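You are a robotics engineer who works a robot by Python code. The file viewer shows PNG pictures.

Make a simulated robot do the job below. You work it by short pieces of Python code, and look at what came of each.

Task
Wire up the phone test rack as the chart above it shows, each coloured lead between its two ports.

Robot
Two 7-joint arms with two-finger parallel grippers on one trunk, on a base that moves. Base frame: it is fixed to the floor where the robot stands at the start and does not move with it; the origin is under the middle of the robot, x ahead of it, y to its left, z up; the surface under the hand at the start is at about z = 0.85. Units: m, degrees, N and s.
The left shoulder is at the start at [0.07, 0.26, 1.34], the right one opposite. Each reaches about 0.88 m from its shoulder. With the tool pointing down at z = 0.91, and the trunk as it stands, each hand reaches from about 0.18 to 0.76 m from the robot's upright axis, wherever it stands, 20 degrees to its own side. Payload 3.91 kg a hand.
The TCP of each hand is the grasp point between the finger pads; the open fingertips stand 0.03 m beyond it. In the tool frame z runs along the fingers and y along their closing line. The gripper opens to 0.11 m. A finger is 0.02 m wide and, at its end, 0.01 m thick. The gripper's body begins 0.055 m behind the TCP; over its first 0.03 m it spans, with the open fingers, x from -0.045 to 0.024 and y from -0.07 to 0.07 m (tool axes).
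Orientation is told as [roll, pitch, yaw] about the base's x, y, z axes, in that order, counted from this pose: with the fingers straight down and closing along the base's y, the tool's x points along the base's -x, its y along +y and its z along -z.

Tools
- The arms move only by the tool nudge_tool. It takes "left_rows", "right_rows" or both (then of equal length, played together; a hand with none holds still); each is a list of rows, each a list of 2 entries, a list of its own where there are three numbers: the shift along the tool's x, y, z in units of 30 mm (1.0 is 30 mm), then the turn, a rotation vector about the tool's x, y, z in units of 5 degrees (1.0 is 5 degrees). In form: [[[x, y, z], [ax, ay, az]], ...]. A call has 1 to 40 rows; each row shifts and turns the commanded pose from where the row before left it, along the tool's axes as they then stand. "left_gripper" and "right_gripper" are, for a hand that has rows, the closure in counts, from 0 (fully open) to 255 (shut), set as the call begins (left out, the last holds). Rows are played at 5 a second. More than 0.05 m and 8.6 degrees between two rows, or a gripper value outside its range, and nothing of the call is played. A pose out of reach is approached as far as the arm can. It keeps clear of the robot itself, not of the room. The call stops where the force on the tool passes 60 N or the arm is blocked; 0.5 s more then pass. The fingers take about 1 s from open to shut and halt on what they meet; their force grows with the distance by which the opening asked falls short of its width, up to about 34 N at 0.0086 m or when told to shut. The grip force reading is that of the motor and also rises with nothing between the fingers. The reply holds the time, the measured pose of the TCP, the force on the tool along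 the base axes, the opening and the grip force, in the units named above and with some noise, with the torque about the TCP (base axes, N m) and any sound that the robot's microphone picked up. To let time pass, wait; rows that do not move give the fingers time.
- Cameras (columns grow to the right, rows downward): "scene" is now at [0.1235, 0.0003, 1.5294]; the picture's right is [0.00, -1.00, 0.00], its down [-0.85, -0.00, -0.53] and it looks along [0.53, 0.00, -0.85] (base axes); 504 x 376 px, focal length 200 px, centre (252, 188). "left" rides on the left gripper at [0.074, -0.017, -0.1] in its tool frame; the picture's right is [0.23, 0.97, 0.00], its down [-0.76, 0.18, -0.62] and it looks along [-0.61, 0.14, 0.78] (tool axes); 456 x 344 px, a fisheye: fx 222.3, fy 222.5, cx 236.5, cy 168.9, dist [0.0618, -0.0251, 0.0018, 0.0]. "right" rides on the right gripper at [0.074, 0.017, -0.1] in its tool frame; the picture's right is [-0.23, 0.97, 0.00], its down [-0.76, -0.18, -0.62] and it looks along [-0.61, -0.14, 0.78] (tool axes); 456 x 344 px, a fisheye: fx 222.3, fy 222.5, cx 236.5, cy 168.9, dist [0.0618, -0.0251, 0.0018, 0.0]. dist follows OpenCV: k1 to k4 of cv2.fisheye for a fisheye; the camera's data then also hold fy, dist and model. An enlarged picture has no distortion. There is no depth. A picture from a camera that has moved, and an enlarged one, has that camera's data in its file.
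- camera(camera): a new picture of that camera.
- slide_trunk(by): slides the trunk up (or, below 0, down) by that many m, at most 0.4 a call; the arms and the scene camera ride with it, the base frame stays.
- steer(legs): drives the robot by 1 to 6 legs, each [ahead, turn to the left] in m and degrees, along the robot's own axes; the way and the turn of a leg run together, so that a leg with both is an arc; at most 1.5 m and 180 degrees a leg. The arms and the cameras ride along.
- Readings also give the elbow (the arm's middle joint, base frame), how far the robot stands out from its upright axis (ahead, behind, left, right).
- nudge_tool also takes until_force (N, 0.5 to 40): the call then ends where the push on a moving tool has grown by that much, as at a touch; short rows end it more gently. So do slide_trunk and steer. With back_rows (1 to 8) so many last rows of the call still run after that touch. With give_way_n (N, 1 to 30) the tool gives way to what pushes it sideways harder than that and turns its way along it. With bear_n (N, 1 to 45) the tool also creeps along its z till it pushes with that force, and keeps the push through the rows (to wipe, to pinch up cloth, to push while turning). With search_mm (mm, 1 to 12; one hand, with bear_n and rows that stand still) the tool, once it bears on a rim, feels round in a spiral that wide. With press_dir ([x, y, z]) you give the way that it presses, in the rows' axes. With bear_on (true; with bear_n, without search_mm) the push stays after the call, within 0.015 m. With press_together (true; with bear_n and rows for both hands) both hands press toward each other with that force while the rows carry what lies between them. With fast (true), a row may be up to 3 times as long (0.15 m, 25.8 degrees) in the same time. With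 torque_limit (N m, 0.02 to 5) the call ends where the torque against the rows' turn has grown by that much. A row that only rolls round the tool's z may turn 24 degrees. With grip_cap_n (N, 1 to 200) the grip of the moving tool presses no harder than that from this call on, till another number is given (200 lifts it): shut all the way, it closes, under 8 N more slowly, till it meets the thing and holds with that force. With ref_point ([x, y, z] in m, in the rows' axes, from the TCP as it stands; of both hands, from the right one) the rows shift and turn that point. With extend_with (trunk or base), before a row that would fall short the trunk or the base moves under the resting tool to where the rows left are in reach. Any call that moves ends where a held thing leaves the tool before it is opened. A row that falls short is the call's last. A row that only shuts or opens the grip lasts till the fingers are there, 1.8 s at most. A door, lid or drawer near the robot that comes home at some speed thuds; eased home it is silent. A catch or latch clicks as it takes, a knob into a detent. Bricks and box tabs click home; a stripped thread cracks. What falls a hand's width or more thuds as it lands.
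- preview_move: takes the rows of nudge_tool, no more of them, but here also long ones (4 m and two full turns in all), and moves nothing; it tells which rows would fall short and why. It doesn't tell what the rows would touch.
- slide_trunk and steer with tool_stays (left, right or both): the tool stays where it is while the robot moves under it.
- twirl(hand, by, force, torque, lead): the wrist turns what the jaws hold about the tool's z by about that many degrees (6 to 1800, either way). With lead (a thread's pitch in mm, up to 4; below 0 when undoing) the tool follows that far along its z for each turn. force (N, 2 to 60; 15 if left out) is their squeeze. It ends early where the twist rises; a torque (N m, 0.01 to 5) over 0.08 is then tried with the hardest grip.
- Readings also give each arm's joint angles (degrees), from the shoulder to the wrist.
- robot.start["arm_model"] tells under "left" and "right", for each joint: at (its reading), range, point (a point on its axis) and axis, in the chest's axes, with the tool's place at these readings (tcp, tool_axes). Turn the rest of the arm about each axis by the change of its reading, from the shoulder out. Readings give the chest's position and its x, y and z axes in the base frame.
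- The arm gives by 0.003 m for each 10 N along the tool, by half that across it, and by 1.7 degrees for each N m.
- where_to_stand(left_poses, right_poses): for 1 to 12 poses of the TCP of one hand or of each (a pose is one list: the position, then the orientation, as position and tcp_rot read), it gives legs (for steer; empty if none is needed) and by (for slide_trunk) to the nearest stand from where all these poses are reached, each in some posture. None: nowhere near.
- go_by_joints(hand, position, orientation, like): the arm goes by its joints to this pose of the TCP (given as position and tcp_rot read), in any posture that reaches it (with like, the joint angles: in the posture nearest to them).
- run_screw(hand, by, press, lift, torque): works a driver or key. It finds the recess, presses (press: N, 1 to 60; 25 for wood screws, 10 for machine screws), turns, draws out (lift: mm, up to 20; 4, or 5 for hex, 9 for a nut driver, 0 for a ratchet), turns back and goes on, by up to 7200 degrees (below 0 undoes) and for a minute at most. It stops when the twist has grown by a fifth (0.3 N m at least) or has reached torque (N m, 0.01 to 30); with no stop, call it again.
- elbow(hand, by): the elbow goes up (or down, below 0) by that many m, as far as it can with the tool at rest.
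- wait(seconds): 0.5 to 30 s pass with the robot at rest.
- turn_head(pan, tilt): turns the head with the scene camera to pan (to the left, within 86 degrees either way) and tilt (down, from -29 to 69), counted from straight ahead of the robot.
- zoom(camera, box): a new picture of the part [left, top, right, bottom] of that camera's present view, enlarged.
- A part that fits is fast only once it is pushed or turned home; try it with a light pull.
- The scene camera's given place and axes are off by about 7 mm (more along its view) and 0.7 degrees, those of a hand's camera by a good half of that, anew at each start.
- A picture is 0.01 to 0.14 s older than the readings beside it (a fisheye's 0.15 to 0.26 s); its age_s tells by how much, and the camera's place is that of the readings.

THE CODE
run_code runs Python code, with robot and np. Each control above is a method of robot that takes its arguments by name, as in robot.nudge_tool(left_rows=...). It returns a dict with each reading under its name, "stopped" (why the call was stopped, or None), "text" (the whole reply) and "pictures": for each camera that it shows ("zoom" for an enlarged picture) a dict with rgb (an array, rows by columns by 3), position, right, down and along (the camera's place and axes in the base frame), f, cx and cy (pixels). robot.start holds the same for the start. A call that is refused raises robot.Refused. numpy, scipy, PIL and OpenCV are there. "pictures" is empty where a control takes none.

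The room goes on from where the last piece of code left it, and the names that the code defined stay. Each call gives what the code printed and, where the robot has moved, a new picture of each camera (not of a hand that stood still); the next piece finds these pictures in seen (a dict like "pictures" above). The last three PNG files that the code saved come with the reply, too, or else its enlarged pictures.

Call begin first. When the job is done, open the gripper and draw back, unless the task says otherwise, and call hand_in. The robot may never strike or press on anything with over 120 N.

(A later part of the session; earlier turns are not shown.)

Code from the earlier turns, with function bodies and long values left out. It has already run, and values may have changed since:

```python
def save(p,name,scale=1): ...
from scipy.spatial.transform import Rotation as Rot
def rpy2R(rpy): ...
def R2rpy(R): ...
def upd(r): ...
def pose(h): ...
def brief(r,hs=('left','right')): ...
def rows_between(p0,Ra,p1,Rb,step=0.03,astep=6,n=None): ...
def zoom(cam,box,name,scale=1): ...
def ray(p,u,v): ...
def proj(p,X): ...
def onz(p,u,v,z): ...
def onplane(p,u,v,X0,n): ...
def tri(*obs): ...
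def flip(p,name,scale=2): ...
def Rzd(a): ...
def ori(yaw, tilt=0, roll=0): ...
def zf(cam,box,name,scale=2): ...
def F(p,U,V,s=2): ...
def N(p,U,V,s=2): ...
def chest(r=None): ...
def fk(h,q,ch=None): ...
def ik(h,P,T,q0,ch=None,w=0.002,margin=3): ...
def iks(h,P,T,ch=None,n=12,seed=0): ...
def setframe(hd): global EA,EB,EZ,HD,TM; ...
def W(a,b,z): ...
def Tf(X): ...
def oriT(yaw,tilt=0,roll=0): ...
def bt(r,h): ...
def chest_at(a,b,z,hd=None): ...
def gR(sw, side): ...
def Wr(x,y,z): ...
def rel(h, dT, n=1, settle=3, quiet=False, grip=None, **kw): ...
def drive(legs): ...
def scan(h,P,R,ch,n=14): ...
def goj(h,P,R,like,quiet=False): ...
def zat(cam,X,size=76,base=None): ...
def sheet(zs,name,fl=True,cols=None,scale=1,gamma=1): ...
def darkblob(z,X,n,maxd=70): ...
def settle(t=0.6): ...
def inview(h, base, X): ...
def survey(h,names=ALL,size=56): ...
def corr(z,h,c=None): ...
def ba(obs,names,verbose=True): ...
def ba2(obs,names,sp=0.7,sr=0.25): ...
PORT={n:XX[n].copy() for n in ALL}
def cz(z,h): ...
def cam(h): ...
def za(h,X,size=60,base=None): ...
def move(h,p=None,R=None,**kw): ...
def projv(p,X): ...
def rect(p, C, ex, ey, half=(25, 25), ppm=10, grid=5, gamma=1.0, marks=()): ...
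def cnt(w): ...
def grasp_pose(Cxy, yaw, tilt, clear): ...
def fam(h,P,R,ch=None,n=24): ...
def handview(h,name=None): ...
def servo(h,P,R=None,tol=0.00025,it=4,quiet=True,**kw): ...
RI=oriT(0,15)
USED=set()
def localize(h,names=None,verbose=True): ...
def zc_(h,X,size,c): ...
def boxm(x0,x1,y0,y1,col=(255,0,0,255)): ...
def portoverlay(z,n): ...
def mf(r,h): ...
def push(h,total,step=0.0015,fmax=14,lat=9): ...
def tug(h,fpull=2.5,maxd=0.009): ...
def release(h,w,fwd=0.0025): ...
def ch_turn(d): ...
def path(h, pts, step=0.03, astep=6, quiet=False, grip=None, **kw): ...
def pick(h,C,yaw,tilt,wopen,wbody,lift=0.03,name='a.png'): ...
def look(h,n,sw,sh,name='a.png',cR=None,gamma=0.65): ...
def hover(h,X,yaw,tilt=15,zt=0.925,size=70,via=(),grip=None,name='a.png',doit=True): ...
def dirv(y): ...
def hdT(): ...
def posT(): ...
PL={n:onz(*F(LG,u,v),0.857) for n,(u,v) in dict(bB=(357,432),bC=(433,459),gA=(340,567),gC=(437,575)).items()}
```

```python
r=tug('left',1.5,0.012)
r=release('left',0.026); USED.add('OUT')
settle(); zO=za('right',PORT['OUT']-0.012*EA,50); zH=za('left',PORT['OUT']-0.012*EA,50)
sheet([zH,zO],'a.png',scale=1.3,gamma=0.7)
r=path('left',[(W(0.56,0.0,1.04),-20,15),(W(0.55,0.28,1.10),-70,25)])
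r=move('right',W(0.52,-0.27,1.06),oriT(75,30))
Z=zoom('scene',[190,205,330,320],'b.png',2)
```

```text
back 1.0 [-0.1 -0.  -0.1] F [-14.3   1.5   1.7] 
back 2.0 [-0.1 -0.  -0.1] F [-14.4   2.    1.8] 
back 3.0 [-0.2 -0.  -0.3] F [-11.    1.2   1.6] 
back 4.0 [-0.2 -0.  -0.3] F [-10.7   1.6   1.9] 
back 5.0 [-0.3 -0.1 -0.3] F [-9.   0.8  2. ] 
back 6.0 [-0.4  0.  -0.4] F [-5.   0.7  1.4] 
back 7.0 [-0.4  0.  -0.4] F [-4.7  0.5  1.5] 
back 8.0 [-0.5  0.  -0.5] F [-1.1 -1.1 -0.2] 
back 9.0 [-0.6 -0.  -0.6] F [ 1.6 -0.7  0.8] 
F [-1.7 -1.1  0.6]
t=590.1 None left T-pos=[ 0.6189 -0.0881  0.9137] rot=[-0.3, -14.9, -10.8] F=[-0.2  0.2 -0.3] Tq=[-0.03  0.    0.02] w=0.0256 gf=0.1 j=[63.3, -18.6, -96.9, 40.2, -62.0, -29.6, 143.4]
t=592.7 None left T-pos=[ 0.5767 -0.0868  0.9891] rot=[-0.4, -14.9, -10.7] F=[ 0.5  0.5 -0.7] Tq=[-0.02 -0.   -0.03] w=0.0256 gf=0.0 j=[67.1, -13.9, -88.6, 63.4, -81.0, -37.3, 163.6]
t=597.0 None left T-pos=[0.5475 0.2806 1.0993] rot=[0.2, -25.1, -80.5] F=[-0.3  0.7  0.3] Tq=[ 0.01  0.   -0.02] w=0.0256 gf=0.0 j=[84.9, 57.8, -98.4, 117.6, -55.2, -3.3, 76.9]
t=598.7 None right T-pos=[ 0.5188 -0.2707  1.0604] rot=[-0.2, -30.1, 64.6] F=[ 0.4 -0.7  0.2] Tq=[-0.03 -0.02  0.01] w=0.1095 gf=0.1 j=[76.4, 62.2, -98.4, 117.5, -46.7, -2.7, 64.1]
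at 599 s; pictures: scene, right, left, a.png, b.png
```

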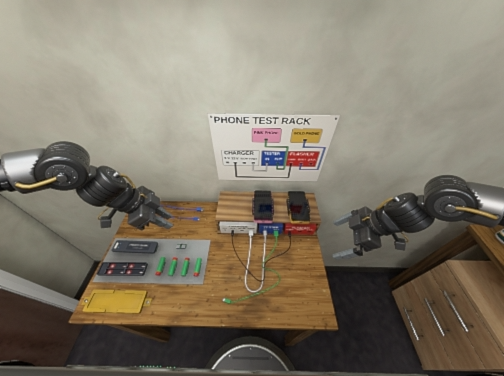

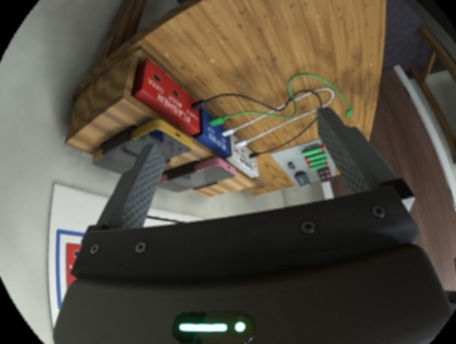

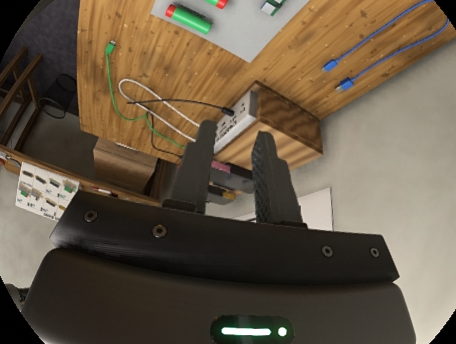

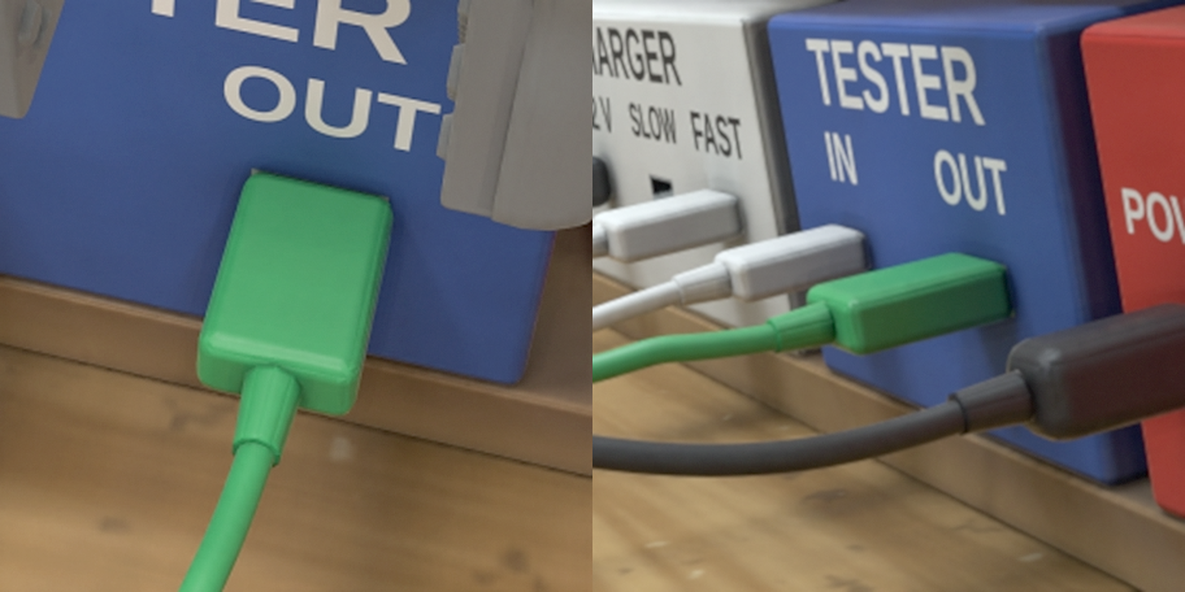

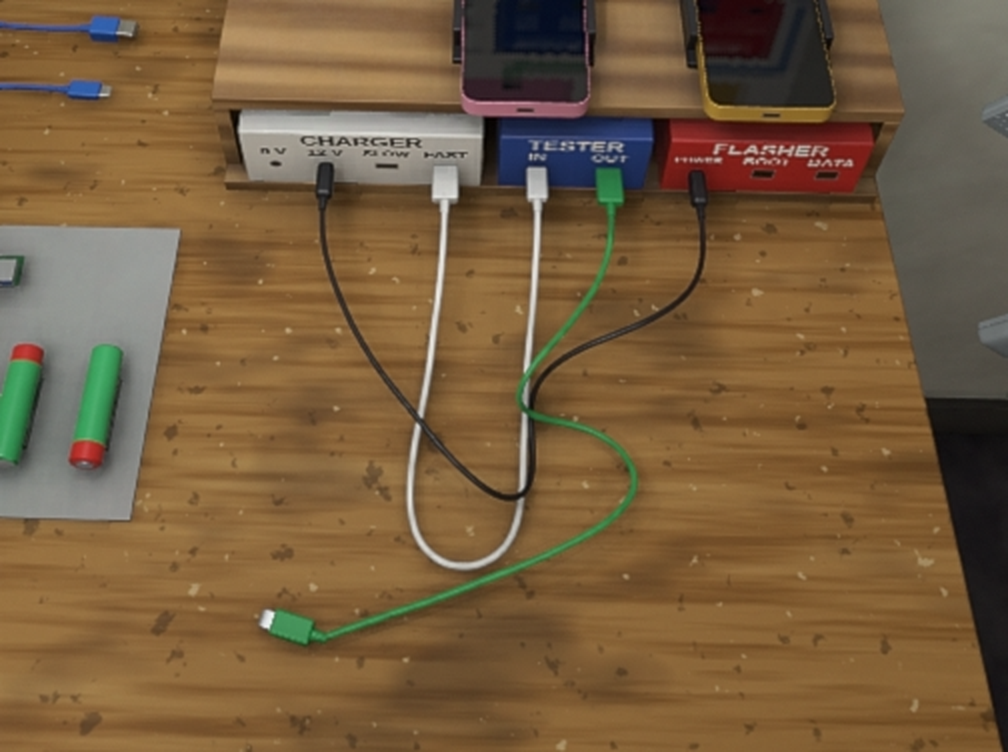

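```python
XC=onz(Z,292/2,627/2,0.8565); print(Tf(XC),Tf(onz(Z,259/2,618/2,0.854)),Tf(onz(Z,326/2,637/2,0.854)))
z=hover('right',XC,74,via=[(W(0.45,-0.08,1.05),75,20)],grip=cnt(0.028))
```

```text
[0.38   0.0902 0.8565] [0.3848 0.108  0.854 ] [0.376  0.0726 0.854 ]
t=602.5 None right T-pos=[0.3783 0.0844 0.925 ] rot=[-0.1, -14.7, 63.4] F=[ 0.2 -0.2 -1.2] Tq=[ 0.02 -0.04 -0.05] w=0.0277 gf=0.1 j=[64.4, -6.1, -112.6, 101.4, -61.0, -36.5, 117.0]
centre [0.38   0.0902 0.8565]
at 603 s; pictures: scene, right, a.png
```

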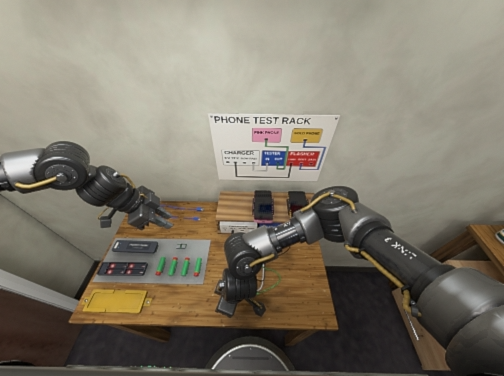

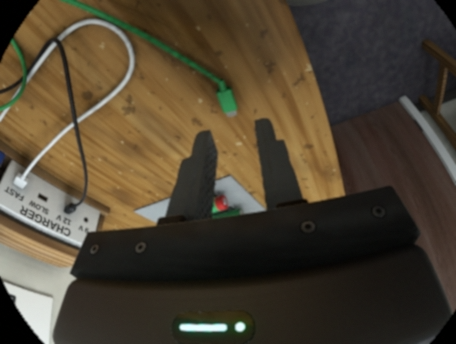

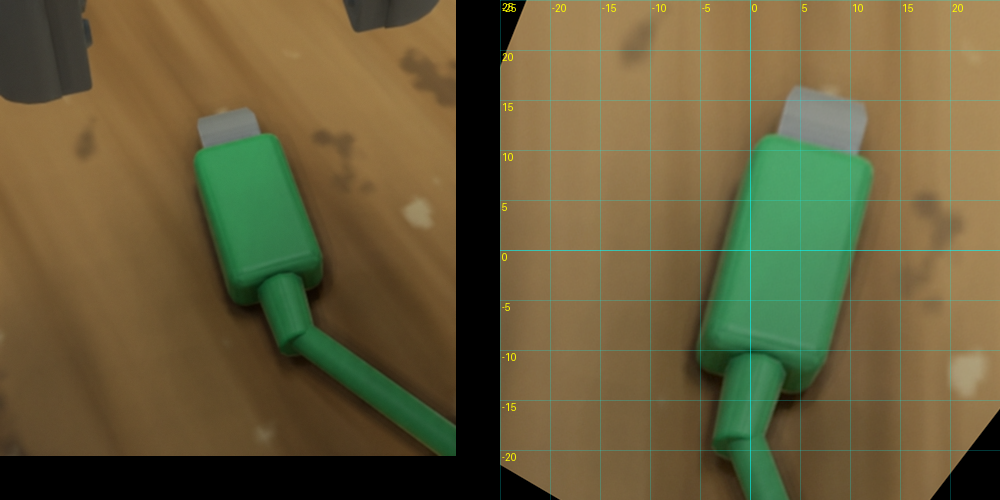

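```python
yw=75.2; C=XC+W(0.004,0.0003,0)-0.0022*dirv(yw)
gp=pick('right',C,yw,15,0.024,0.012)
```

```text
t=607.1 None right T-pos=[0.3799 0.0807 0.8837] rot=[-0.3, -15.1, 64.6] F=[0.2 0.1 0. ] Tq=[ 0.03 -0.06 -0.02] w=0.0248 gf=0.1 j=[60.7, -4.9, -116.1, 95.5, -52.7, -37.1, 106.8]
touch: low corner z 0.8504 [-0.1 -0.1  0.6]
t=613.8 None right T-pos=[0.3816 0.0811 0.8828] rot=[0.2, -15.0, 64.4] F=[ 1.5  0.3 -0.2] Tq=[0.02 0.02 0.  ] w=0.0114 gf=34.2 j=[60.6, -4.8, -116.0, 94.8, -52.4, -36.4, 106.1]
t=616.1 None right T-pos=[0.3809 0.0814 0.9121] rot=[0.1, -15.0, 64.4] F=[-0.4  0.7 -0.7] Tq=[-0.01 -0.01  0.01] w=0.0114 gf=33.8 j=[63.1, -5.0, -113.3, 99.5, -57.9, -36.4, 111.8]
TCP over desk at grasp 0.0328 TCP-C [-0.0019 -0.0073  0.0328]
at 617 s; pictures: scene, right, a.png
```

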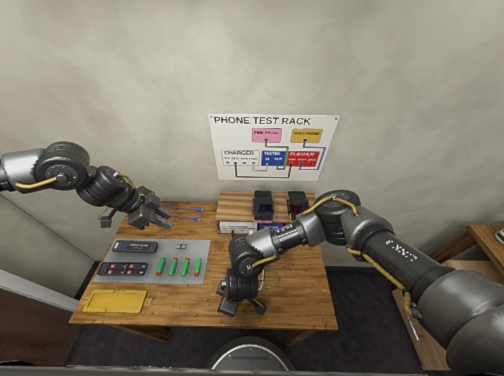

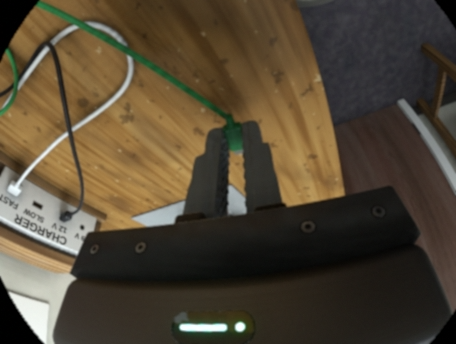

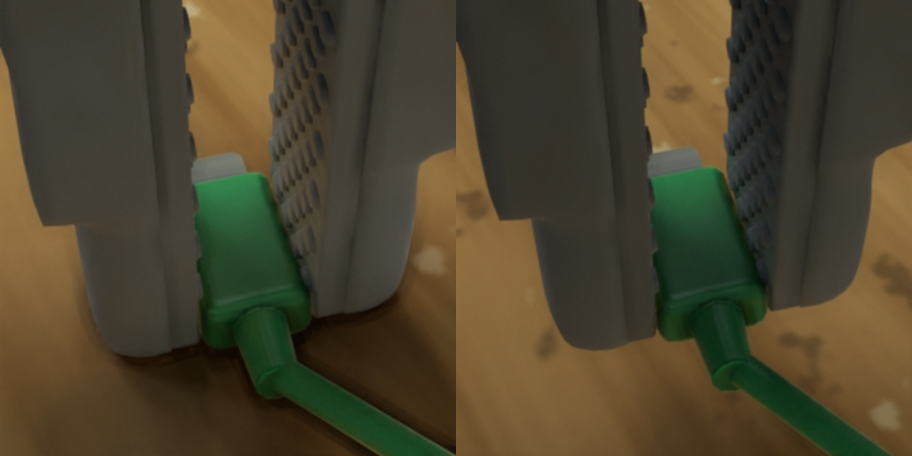

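```python
r=path('right',[(W(0.43,0.05,0.97),55,15),(W(0.52,-0.01,0.99),25,15),(W(0.575,-0.032,0.985),10,15)],step=0.015)
r=upd(robot.elbow(hand='right',by=-0.06)); bt(r,'right')
r=move('right',W(0.585,-0.0323,0.983),RI,step=0.01)
r=move('left',W(0.545,0.18,1.04),oriT(-80,48),grip=0)
r=move('left',W(0.548,0.115,0.99),oriT(-80,48),step=0.02)
r=move('right',W(0.603,-0.0323,0.982),RI,step=0.007)
zH,zO,cH,cO=look('right','pink',0.0083,0.0025)
```

```text
t=620.8 None right T-pos=[ 0.5745 -0.0333  0.9863] rot=[-0.2, -15.0, -0.4] F=[ 0.5  0.2 -1. ] Tq=[-0.01  0.02  0.01] w=0.0114 gf=33.8 j=[73.6, 8.1, -100.2, 92.8, -73.6, -31.4, 162.4]
t=621.6 None right T-pos=[ 0.5748 -0.0335  0.9866] rot=[-0.1, -15.0, -0.5] F=[ 0.4  0.6 -0.5] Tq=[0.03 0.03 0.  ] w=0.0114 gf=34.1 j=[65.1, 9.0, -86.4, 90.4, -83.4, -38.6, 157.1]
t=622.5 None right T-pos=[ 0.5845 -0.0322  0.9828] rot=[-0.1, -15.2, -10.7] F=[ 1.1  0.  -0.4] Tq=[-0.02  0.01 -0.01] w=0.0114 gf=33.5 j=[68.9, 6.5, -92.5, 87.0, -80.8, -35.5, 168.5]
t=624.1 None left T-pos=[0.5431 0.1793 1.0408] rot=[0.0, -48.2, -90.8] F=[ 0.8 -0.4  0.3] Tq=[0.01 0.04 0.01] w=0.1097 gf=0.1 j=[66.4, 52.5, -97.1, 109.3, -27.7, 3.6, 56.3]
t=625.7 None left T-pos=[0.5485 0.1177 0.9893] rot=[-0.2, -47.9, -90.4] F=[-0.5 -0.4 -0.8] Tq=[-0.02 -0.01 -0.03] w=0.1097 gf=0.1 j=[60.7, 42.0, -97.1, 102.7, -24.6, -2.3, 55.3]
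t=626.8 None right T-pos=[ 0.603  -0.0328  0.9825] rot=[0.3, -15.1, -10.8] F=[-0.7 -0.8  0.4] Tq=[-0.01  0.03 -0.02] w=0.0114 gf=34.4 j=[71.0, 6.5, -95.4, 83.7, -75.8, -32.5, 164.7]
right loc ['v9', 'slow', 'BOOT', 'DATA', 'gold'] [ 1.07 -0.98 -0.38 -0.06 -0.11 -0.09] res [-0.   -0.   -0.01 -0.02  0.06  0.    0.02 -0.02 -0.08  0.04]
left loc ['v9', 'slow', 'pink'] [ 0.21 -0.4  -0.29  0.14 -0.06 -0.06] res [ 0.03 -0.02 -0.06  0.04  0.02 -0.02]
at 627 s; pictures: scene, right, left, a.png
```

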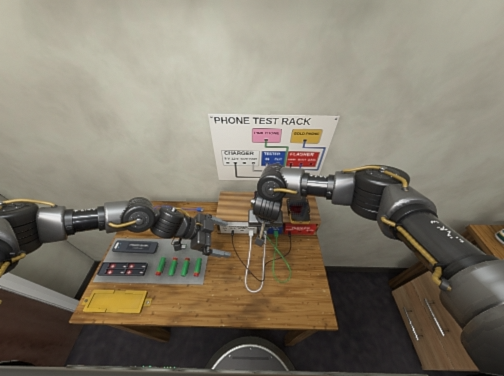

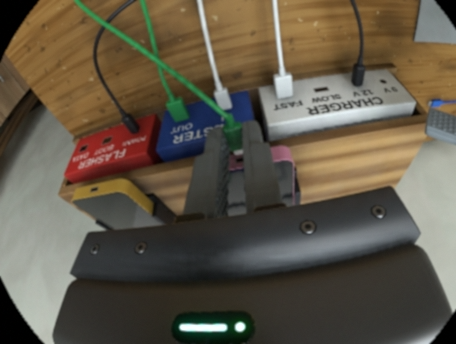

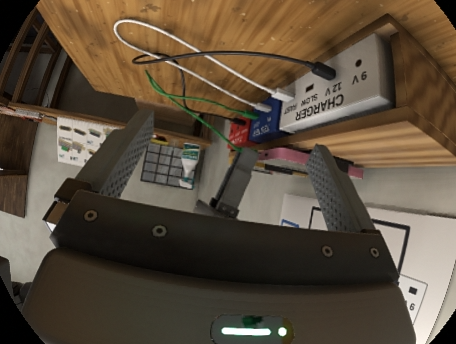

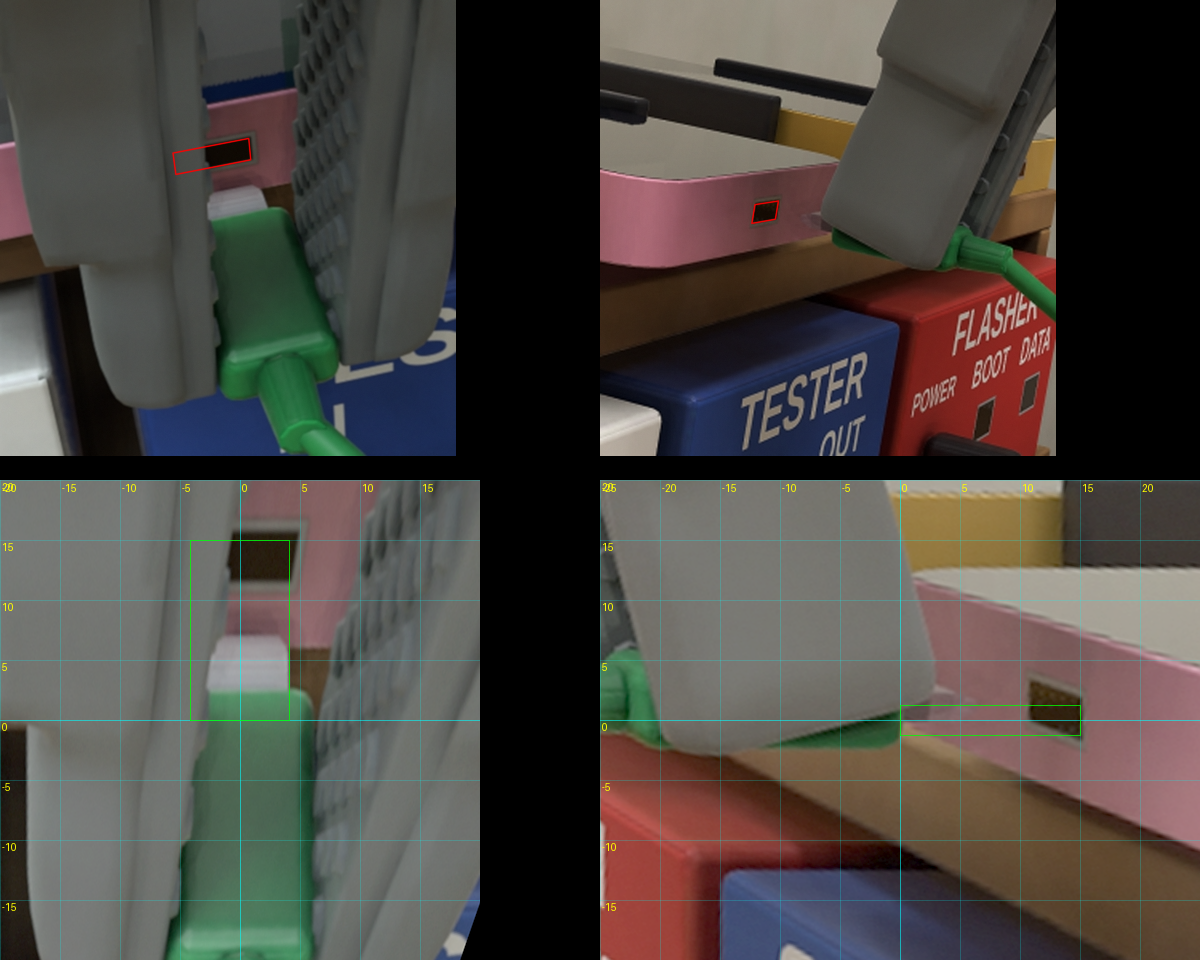

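```python
r=rel('right',[0.0066,-0.0002,-0.00125],n=2,settle=4)
zH,zO,cH,cO=look('right','pink',0.0083,0.0025)
```

```text
t=628.7 None right T-pos=[ 0.6094 -0.0342  0.9806] rot=[0.3, -15.1, -10.8] F=[-0.8 -0.2 -0.3] Tq=[ 0.01 -0.02 -0.02] w=0.0114 gf=33.6 j=[70.9, 6.4, -95.4, 82.1, -74.9, -32.2, 163.1]
right loc ['v9', 'slow', 'BOOT', 'DATA', 'gold'] [ 1.26 -1.59 -0.86  0.04 -0.06 -0.14] res [-0.01  0.03  0.   -0.06 -0.01 -0.09  0.08  0.04 -0.08  0.06]
left loc ['v9', 'slow', 'pink'] [ 0.09 -0.36 -0.26  0.15 -0.06 -0.07] res [ 0.03 -0.02 -0.07  0.04  0.02 -0.02]
at 629 s; pictures: scene, right, a.png
```

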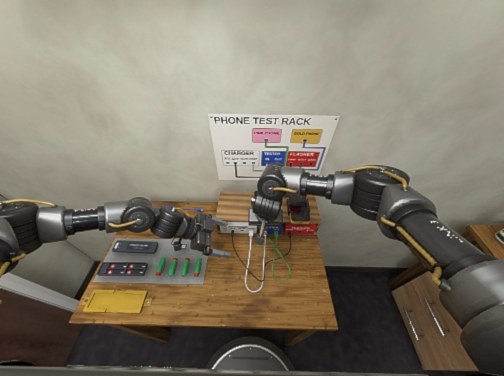

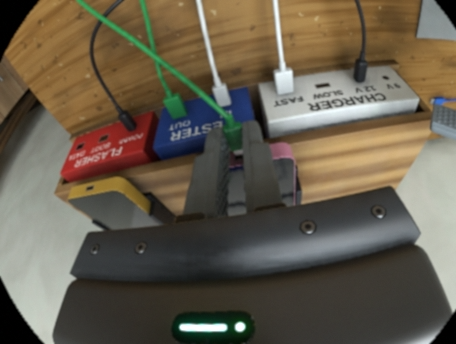

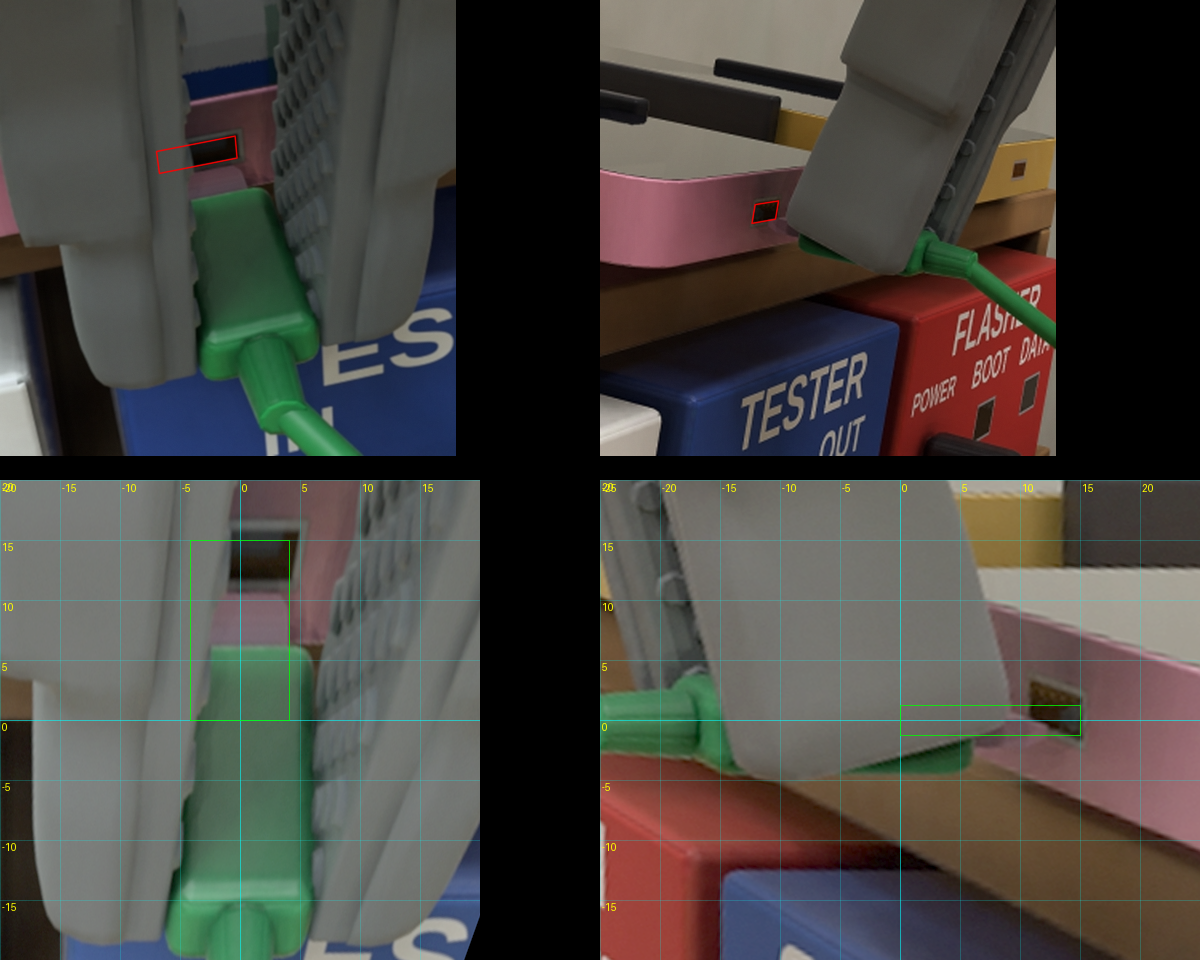

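```python
r=rel('right',[0.0005,0,0.0010],settle=4)
zH,zO,cH,cO=look('right','pink',0.0083,0.0025)
```

```text
t=630.4 None right T-pos=[ 0.6097 -0.0333  0.982 ] rot=[0.2, -15.1, -10.8] F=[0.5 0.6 0.2] Tq=[ 0.01 -0.01  0.03] w=0.0114 gf=33.6 j=[71.1, 6.4, -95.3, 82.2, -75.1, -32.1, 163.2]
right loc ['v9', 'slow', 'BOOT', 'DATA', 'gold'] [ 0.86 -0.26  0.42 -0.03 -0.1  -0.1 ] res [-0.04 -0.02  0.05  0.02  0.03 -0.07  0.05  0.02 -0.09  0.05]
left loc ['v9', 'slow', 'pink'] [ 0.26 -0.43 -0.15  0.1  -0.03  0.08] res [ 0.02 -0.05 -0.02  0.12 -0.   -0.05]
at 631 s; pictures: scene, a.png
```

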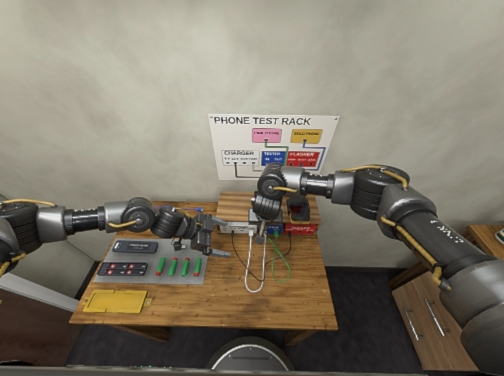

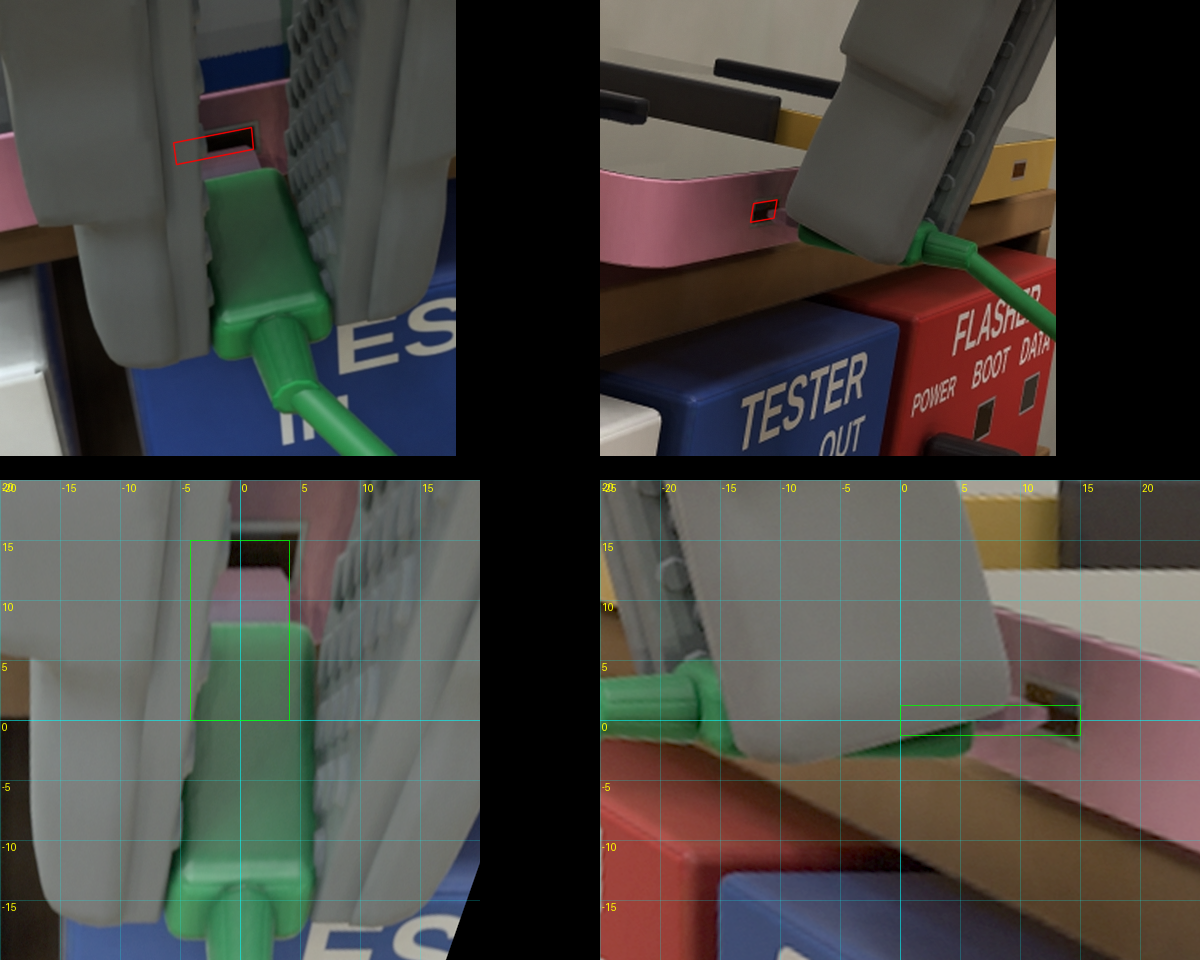

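```python
r=rel('right',[0,0,-0.0003],settle=3,quiet=True)
r=push('right',0.018)
zH,zO,cH,cO=look('right','pink',0.0083,0.0025)
```

```text
cmd 1.5 [ 0.7  0.5 -0.4] F [-0.4  0.2 -0.6]  []
cmd 3.0 [ 1.7  0.4 -0.4] F [-2.  -0.2  0.4]  []
cmd 4.5 [ 3.4 -0.4  0.7] F [-3.6 -0.6  0.1]  []
cmd 6.0 [ 3.6 -0.  -0.2] F [-5.9 -0.4  0.2]  []
cmd 7.5 [ 3.8 -0.6  0.2] F [-6.8 -0.2  0.3]  []
cmd 9.0 [ 4.2 -0.6  0.2] F [-8.  -0.4 -0.1]  []
cmd 10.5 [ 5.9  0.2 -0.8] F [-10.9  -0.9   2.1]  []
cmd 12.0 [ 7.7 -0.4 -0.9] F [-7.6 -0.9  2.1]  [('heard', 'snap')]
cmd 13.5 [ 8.1 -0.4 -0.7] F [-10.4  -0.3   0. ]  []
cmd 15.0 [8.7 1.  0.1] F [-13.1  -0.5   0.1]  []
cmd 16.5 [8.8 0.9 0.2] F [-16.2   0.4   0.3]  []
right loc ['v9', 'slow', 'BOOT', 'DATA', 'gold'] [ 1.29 -0.4   0.45 -0.06 -0.08 -0.13] res [-0.02  0.03  0.02 -0.07  0.05 -0.04  0.04  0.01 -0.1   0.05]
left loc ['v9', 'slow', 'pink'] [ 1.24 -1.28 -2.25  0.02 -0.76  0.03] res [-0.07  0.03  0.23 -1.03 -0.07  0.22]
at 642 s; pictures: scene, right, a.png
```

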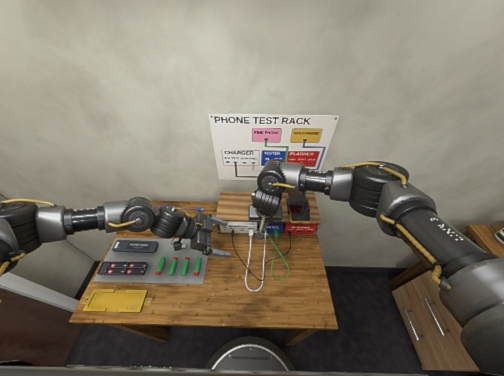

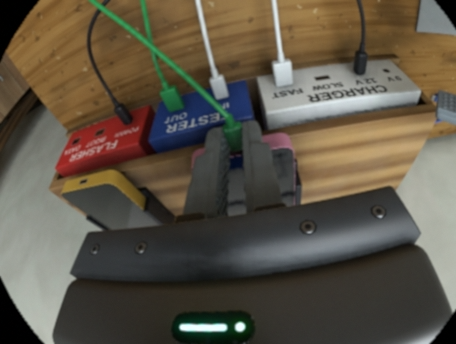

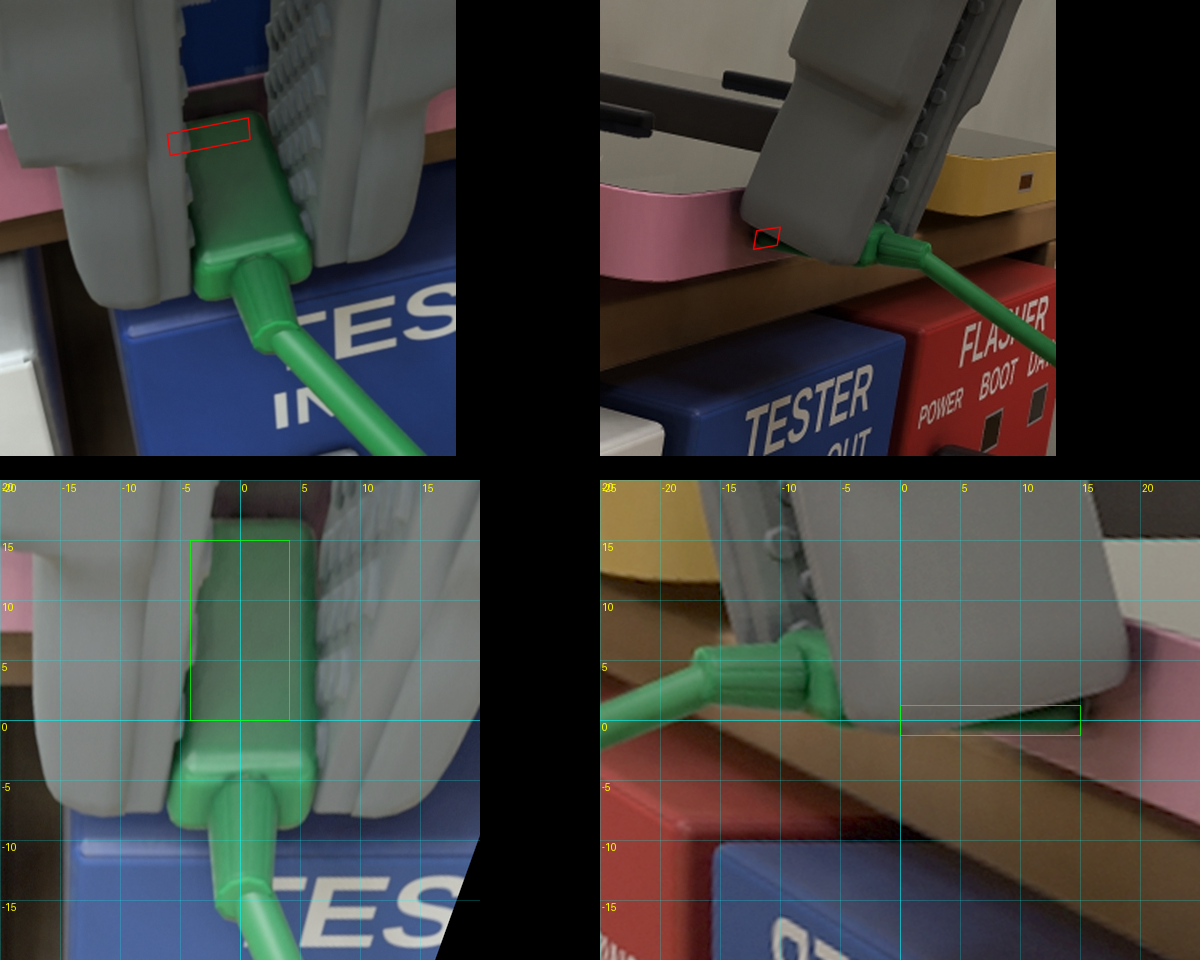

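```python
USED.add('pink')
r=tug('right',1.5,0.012)
r=rel('right',[0.0025,0,0],settle=3,quiet=True)
r=rel('right',[0,0,0],grip=cnt(0.023),settle=6)
r=rel('right',[-0.004,0,0.022],n=5,settle=1)
r=path('right',[(W(0.585,-0.04,1.05),15,15)],step=0.015)
settle(); zO=za('left',PORT['pink']-0.012*EA,50); zH=za('right',PORT['pink']-0.012*EA,50)
sheet([zH,zO],'a.png',scale=1.3,gamma=0.7)
r=path('right',[(W(0.52,-0.3,1.15),50,25)])
r=move('left',W(0.55,0.22,1.12),oriT(-85,30),grip=cnt(0.026))
Z=zoom('scene',[140,185,330,330],'b.png',2)
```

```text
back 1.0 [-0.1  0.1 -0.1] F [-14.9  -1.4   1.9] 
back 2.0 [-0.1  0.1 -0.1] F [-12.9  -1.2   2.1] 
back 3.0 [-0.2  0.1 -0.2] F [-11.3  -1.1   2.3] 
back 4.0 [-0.2  0.1 -0.2] F [-9.3 -1.2  2.1] 
back 5.0 [-0.3  0.  -0.3] F [-7.6 -0.7  2. ] 
back 6.0 [-0.4  0.  -0.3] F [-5.2  0.4  2.3] 
back 7.0 [-0.4  0.  -0.3] F [-2.9  0.9 -0.6] 
back 8.0 [-0.5  0.  -0.4] F [-0.7  2.3 -0. ] 
back 9.0 [-0.6 -0.  -0.4] F [ 1.2  2.8 -0.1] 
back 10.0 [-0.3 -0.8 -0.3] F [ 2.7  3.  -0.1] 
t=656.1 None right T-pos=[ 0.6175 -0.0334  0.9797] rot=[0.0, -15.1, -10.5] F=[-0.2  0.1 -0.2] Tq=[-0.05  0.   -0.02] w=0.0234 gf=0.0 j=[72.1, 5.7, -96.5, 80.0, -73.8, -30.5, 161.8]
t=657.5 None right T-pos=[ 0.6154 -0.033   1.003 ] rot=[0.0, -15.1, -10.5] F=[0.  0.3 0.5] Tq=[ 0.03 -0.03 -0.04] w=0.0234 gf=0.0 j=[74.6, 6.0, -96.3, 83.6, -76.6, -29.0, 165.8]
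t=659.0 None right T-pos=[ 0.5851 -0.0399  1.0497] rot=[0.0, -15.2, 4.0] F=[-0.5 -0.1  0.3] Tq=[-0.05 -0.02  0.  ] w=0.0234 gf=0.0 j=[83.7, 9.6, -102.5, 99.4, -73.3, -23.0, 163.8]
t=662.5 None right T-pos=[ 0.5213 -0.3004  1.1506] rot=[0.4, -24.9, 39.6] F=[0.2 0.1 0. ] Tq=[ 0.01 -0.02  0.03] w=0.0234 gf=0.0 j=[90.8, 66.4, -95.5, 129.4, -61.4, -7.4, 100.3]
t=664.3 None left T-pos=[0.5514 0.219  1.1217] rot=[0.2, -30.4, -95.8] F=[-0.2  0.8 -0.7] Tq=[-0.02 -0.    0.04] w=0.0258 gf=0.0 j=[86.0, 51.2, -98.4, 115.1, -52.4, 4.2, 67.6]
at 664 s; pictures: scene, right, left, a.png, b.png
```

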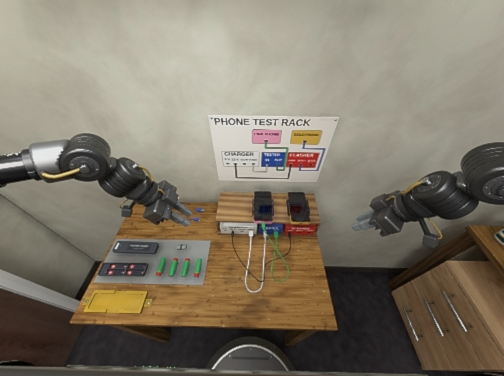

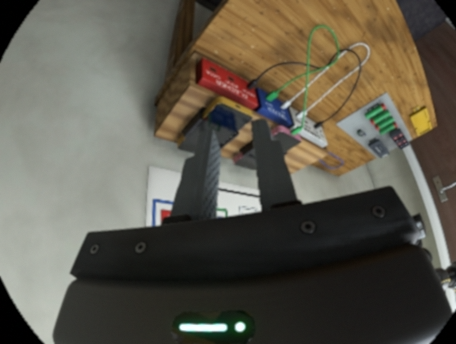

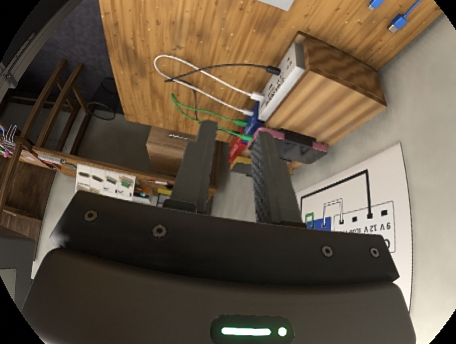

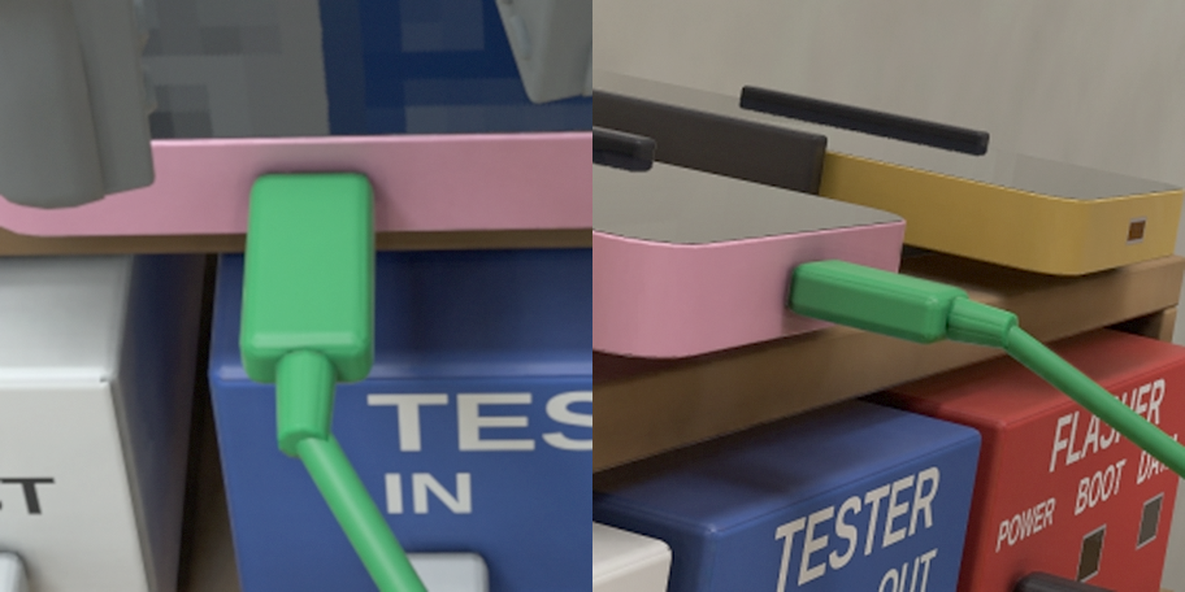

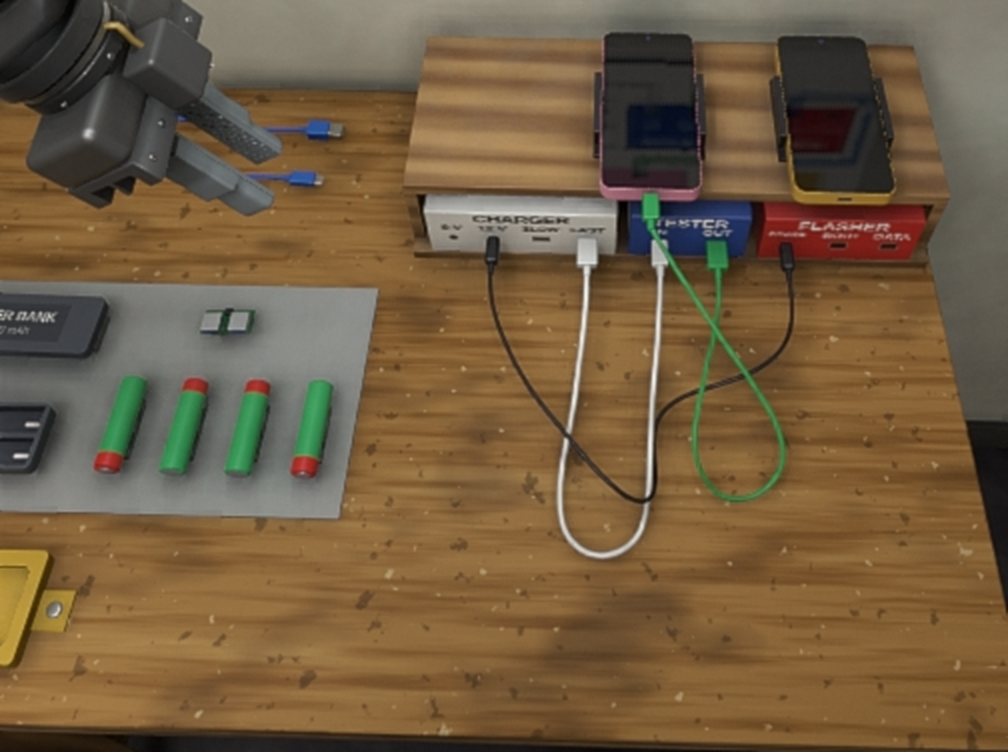

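```python
b=cam('left'); p,R=pose('left')
for u,v in ((150,217),(760,305),(117,133),(812,212),(83,10),(860,80)):
    for x in (0.018,0.024):
        X_=onplane(*F(b,u,v),p+R[:,0]*x,R[:,0]); print((u,v),x,R.T@(X_-p))
r=move('right',W(0.5,-0.3,1.27),oriT(50,25))
r=move('left',W(0.6,0.27,1.2),oriT(-90,15))
r=upd(robot.slide_trunk(by=-0.19)); print(r['chest position']); bt(r,'left'); bt(r,'right')
r=move('left',W(0.725,0.268,0.93),oriT(-90,15),step=0.015)
settle(); b=cam('left'); XB=PL['bB'].copy(); XB[2]=0.862; z=za('left',XB,80,b)
sheet([{'rgb':z['rgb'][::-1,::-1]},rect(z,XB,EA,EB,half=(30,30),gamma=0.8)],'a.png',fl=False); print(Tf(XB))
```

```text
(150, 217) 0.018 [ 0.018   0.062  -0.0523]
(150, 217) 0.024 [ 0.024   0.054  -0.0571]
(760, 305) 0.018 [ 0.018  -0.0588 -0.053 ]
(760, 305) 0.024 [ 0.024  -0.0543 -0.0578]
(117, 133) 0.018 [ 0.018   0.0612 -0.0729]
(117, 133) 0.024 [ 0.024   0.0532 -0.0756]
(812, 212) 0.018 [ 0.018  -0.0581 -0.0727]
(812, 212) 0.024 [ 0.024  -0.0537 -0.0753]
(83, 10) 0.018 [ 0.018   0.0592 -0.0982]
(83, 10) 0.024 [ 0.024   0.0515 -0.0982]
(860, 80) 0.018 [ 0.018  -0.056  -0.0937]
(860, 80) 0.024 [ 0.024  -0.0518 -0.0942]
t=666.0 None right T-pos=[ 0.4988 -0.3011  1.2696] rot=[-0.1, -24.8, 39.2] F=[ 0.3 -0.  -0.7] Tq=[ 0.02  0.01 -0.02] w=0.0234 gf=0.1 j=[106.6, 67.3, -86.7, 137.1, -74.6, 8.6, 114.3]
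t=667.6 None left T-pos=[0.5993 0.2713 1.1999] rot=[0.0, -14.8, -100.8] F=[0.7 0.3 0.3] Tq=[ 0.03 -0.   -0.04] w=0.0258 gf=0.0 j=[104.0, 43.9, -102.6, 104.0, -71.7, 16.4, 62.2]
[0.0777, -0.0066, 1.2198]
t=670.4 None left T-pos=[0.5993 0.2701 1.0112] rot=[0.1, -14.8, -100.8] F=[-0.3 -0.3  0. ] Tq=[-0.02 -0.    0.03] w=0.0258 gf=0.0 j=[104.4, 43.8, -103.4, 104.1, -71.0, 16.5, 62.3]
t=670.4 None right T-pos=[ 0.4999 -0.3009  1.0797] rot=[-0.1, -24.8, 39.3] F=[0.2 0.2 0.2] Tq=[ 0.02 -0.01  0.03] w=0.0234 gf=0.0 j=[107.8, 67.1, -86.5, 136.9, -75.1, 9.8, 114.6]
t=672.9 None left T-pos=[0.7252 0.2679 0.928 ] rot=[-0.2, -14.9, -100.2] F=[-1.2  0.3 -0.7] Tq=[0.05 0.02 0.01] w=0.0258 gf=0.1 j=[94.6, 26.2, -110.9, 61.8, -65.7, 24.4, 39.8]
[0.7608 0.257  0.862 ]
at 674 s; pictures: scene, right, left, a.png
```

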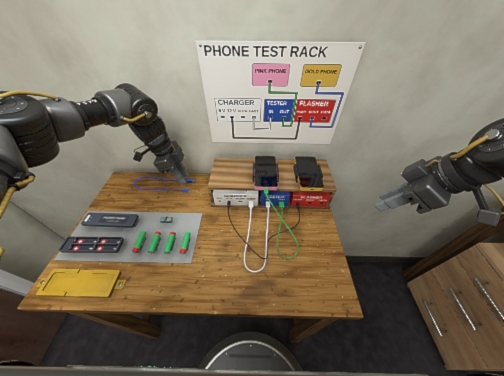

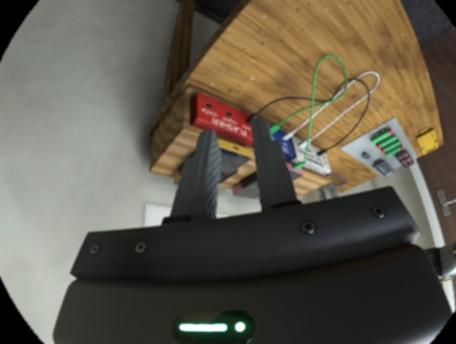

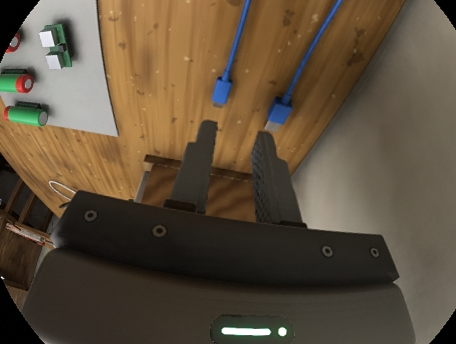

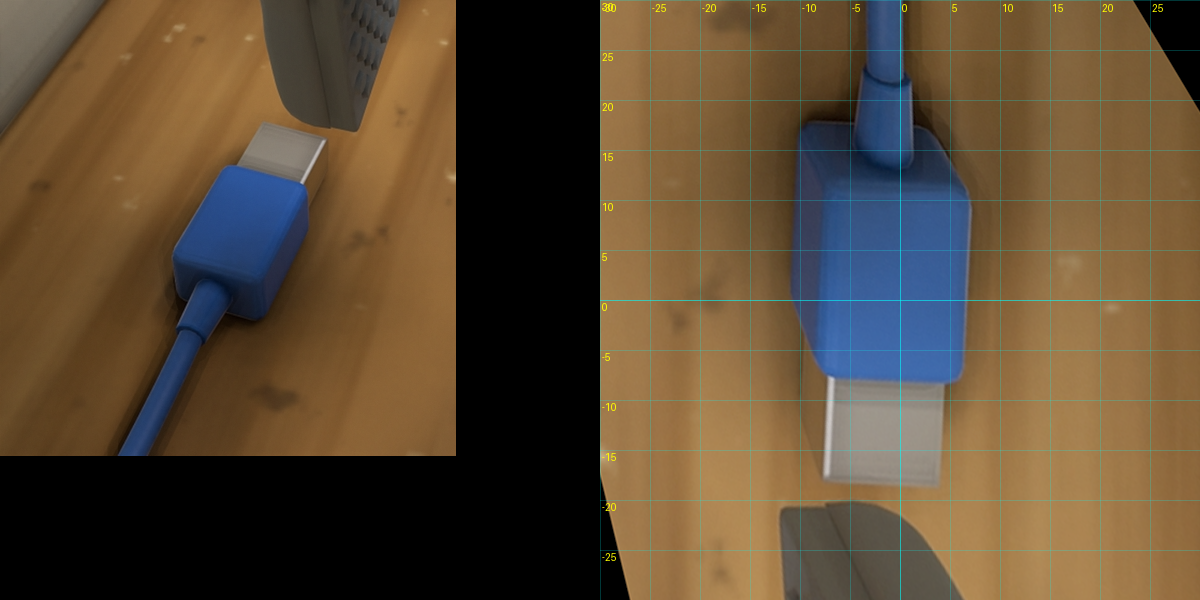

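```python
yw=-92; d=dirv(yw); C=XB+W(-0.0006,0.0016,0)-0.0028*d
RL=Rot.from_rotvec(d*np.radians(9)).as_matrix()@oriT(yw,15); print(Tf(RL[:,2]))
def leanP(zt):
    tip=np.r_[C[:2],0.8563]; tip=tip-RL[:,2]*0+np.array([0,0,zt]); return tip-0.03*RL[:,2]
r=move('left',leanP(0.035)+W(-0.025,0,0),RL,grip=cnt(0.024),step=0.01)
r=move('left',leanP(0.035),RL,step=0.003,until_force=4)
if not r['stopped']:
    r=move('left',leanP(0.005),RL,step=0.003,until_force=4)
z1=handview('left'); sheet([z1],'a.png',scale=1.5)
```

```text
[ 0.142  -0.2639 -0.954 ]
t=675.3 None left T-pos=[0.7308 0.2703 0.9194] rot=[9.2, -14.7, -105.1] F=[0.8 1.5 0.3] Tq=[-0.01 -0.03 -0.02] w=0.0247 gf=0.1 j=[93.1, 31.7, -108.1, 71.6, -58.6, 13.6, 40.2]
t=677.6 None left T-pos=[0.7565 0.2687 0.9197] rot=[9.2, -14.7, -105.2] F=[ 0.7  0.  -0.3] Tq=[ 0.01 -0.02 -0.02] w=0.0247 gf=0.1 j=[92.8, 27.2, -109.5, 61.6, -58.7, 18.0, 36.1]
t=680.4 None left T-pos=[0.7567 0.2696 0.8894] rot=[9.3, -15.2, -105.1] F=[-0.4  0.7  0.1] Tq=[-0.02  0.01  0.  ] w=0.0247 gf=0.2 j=[89.6, 26.9, -109.5, 59.7, -56.3, 17.4, 35.0]
at 681 s; pictures: scene, left, a.png
```

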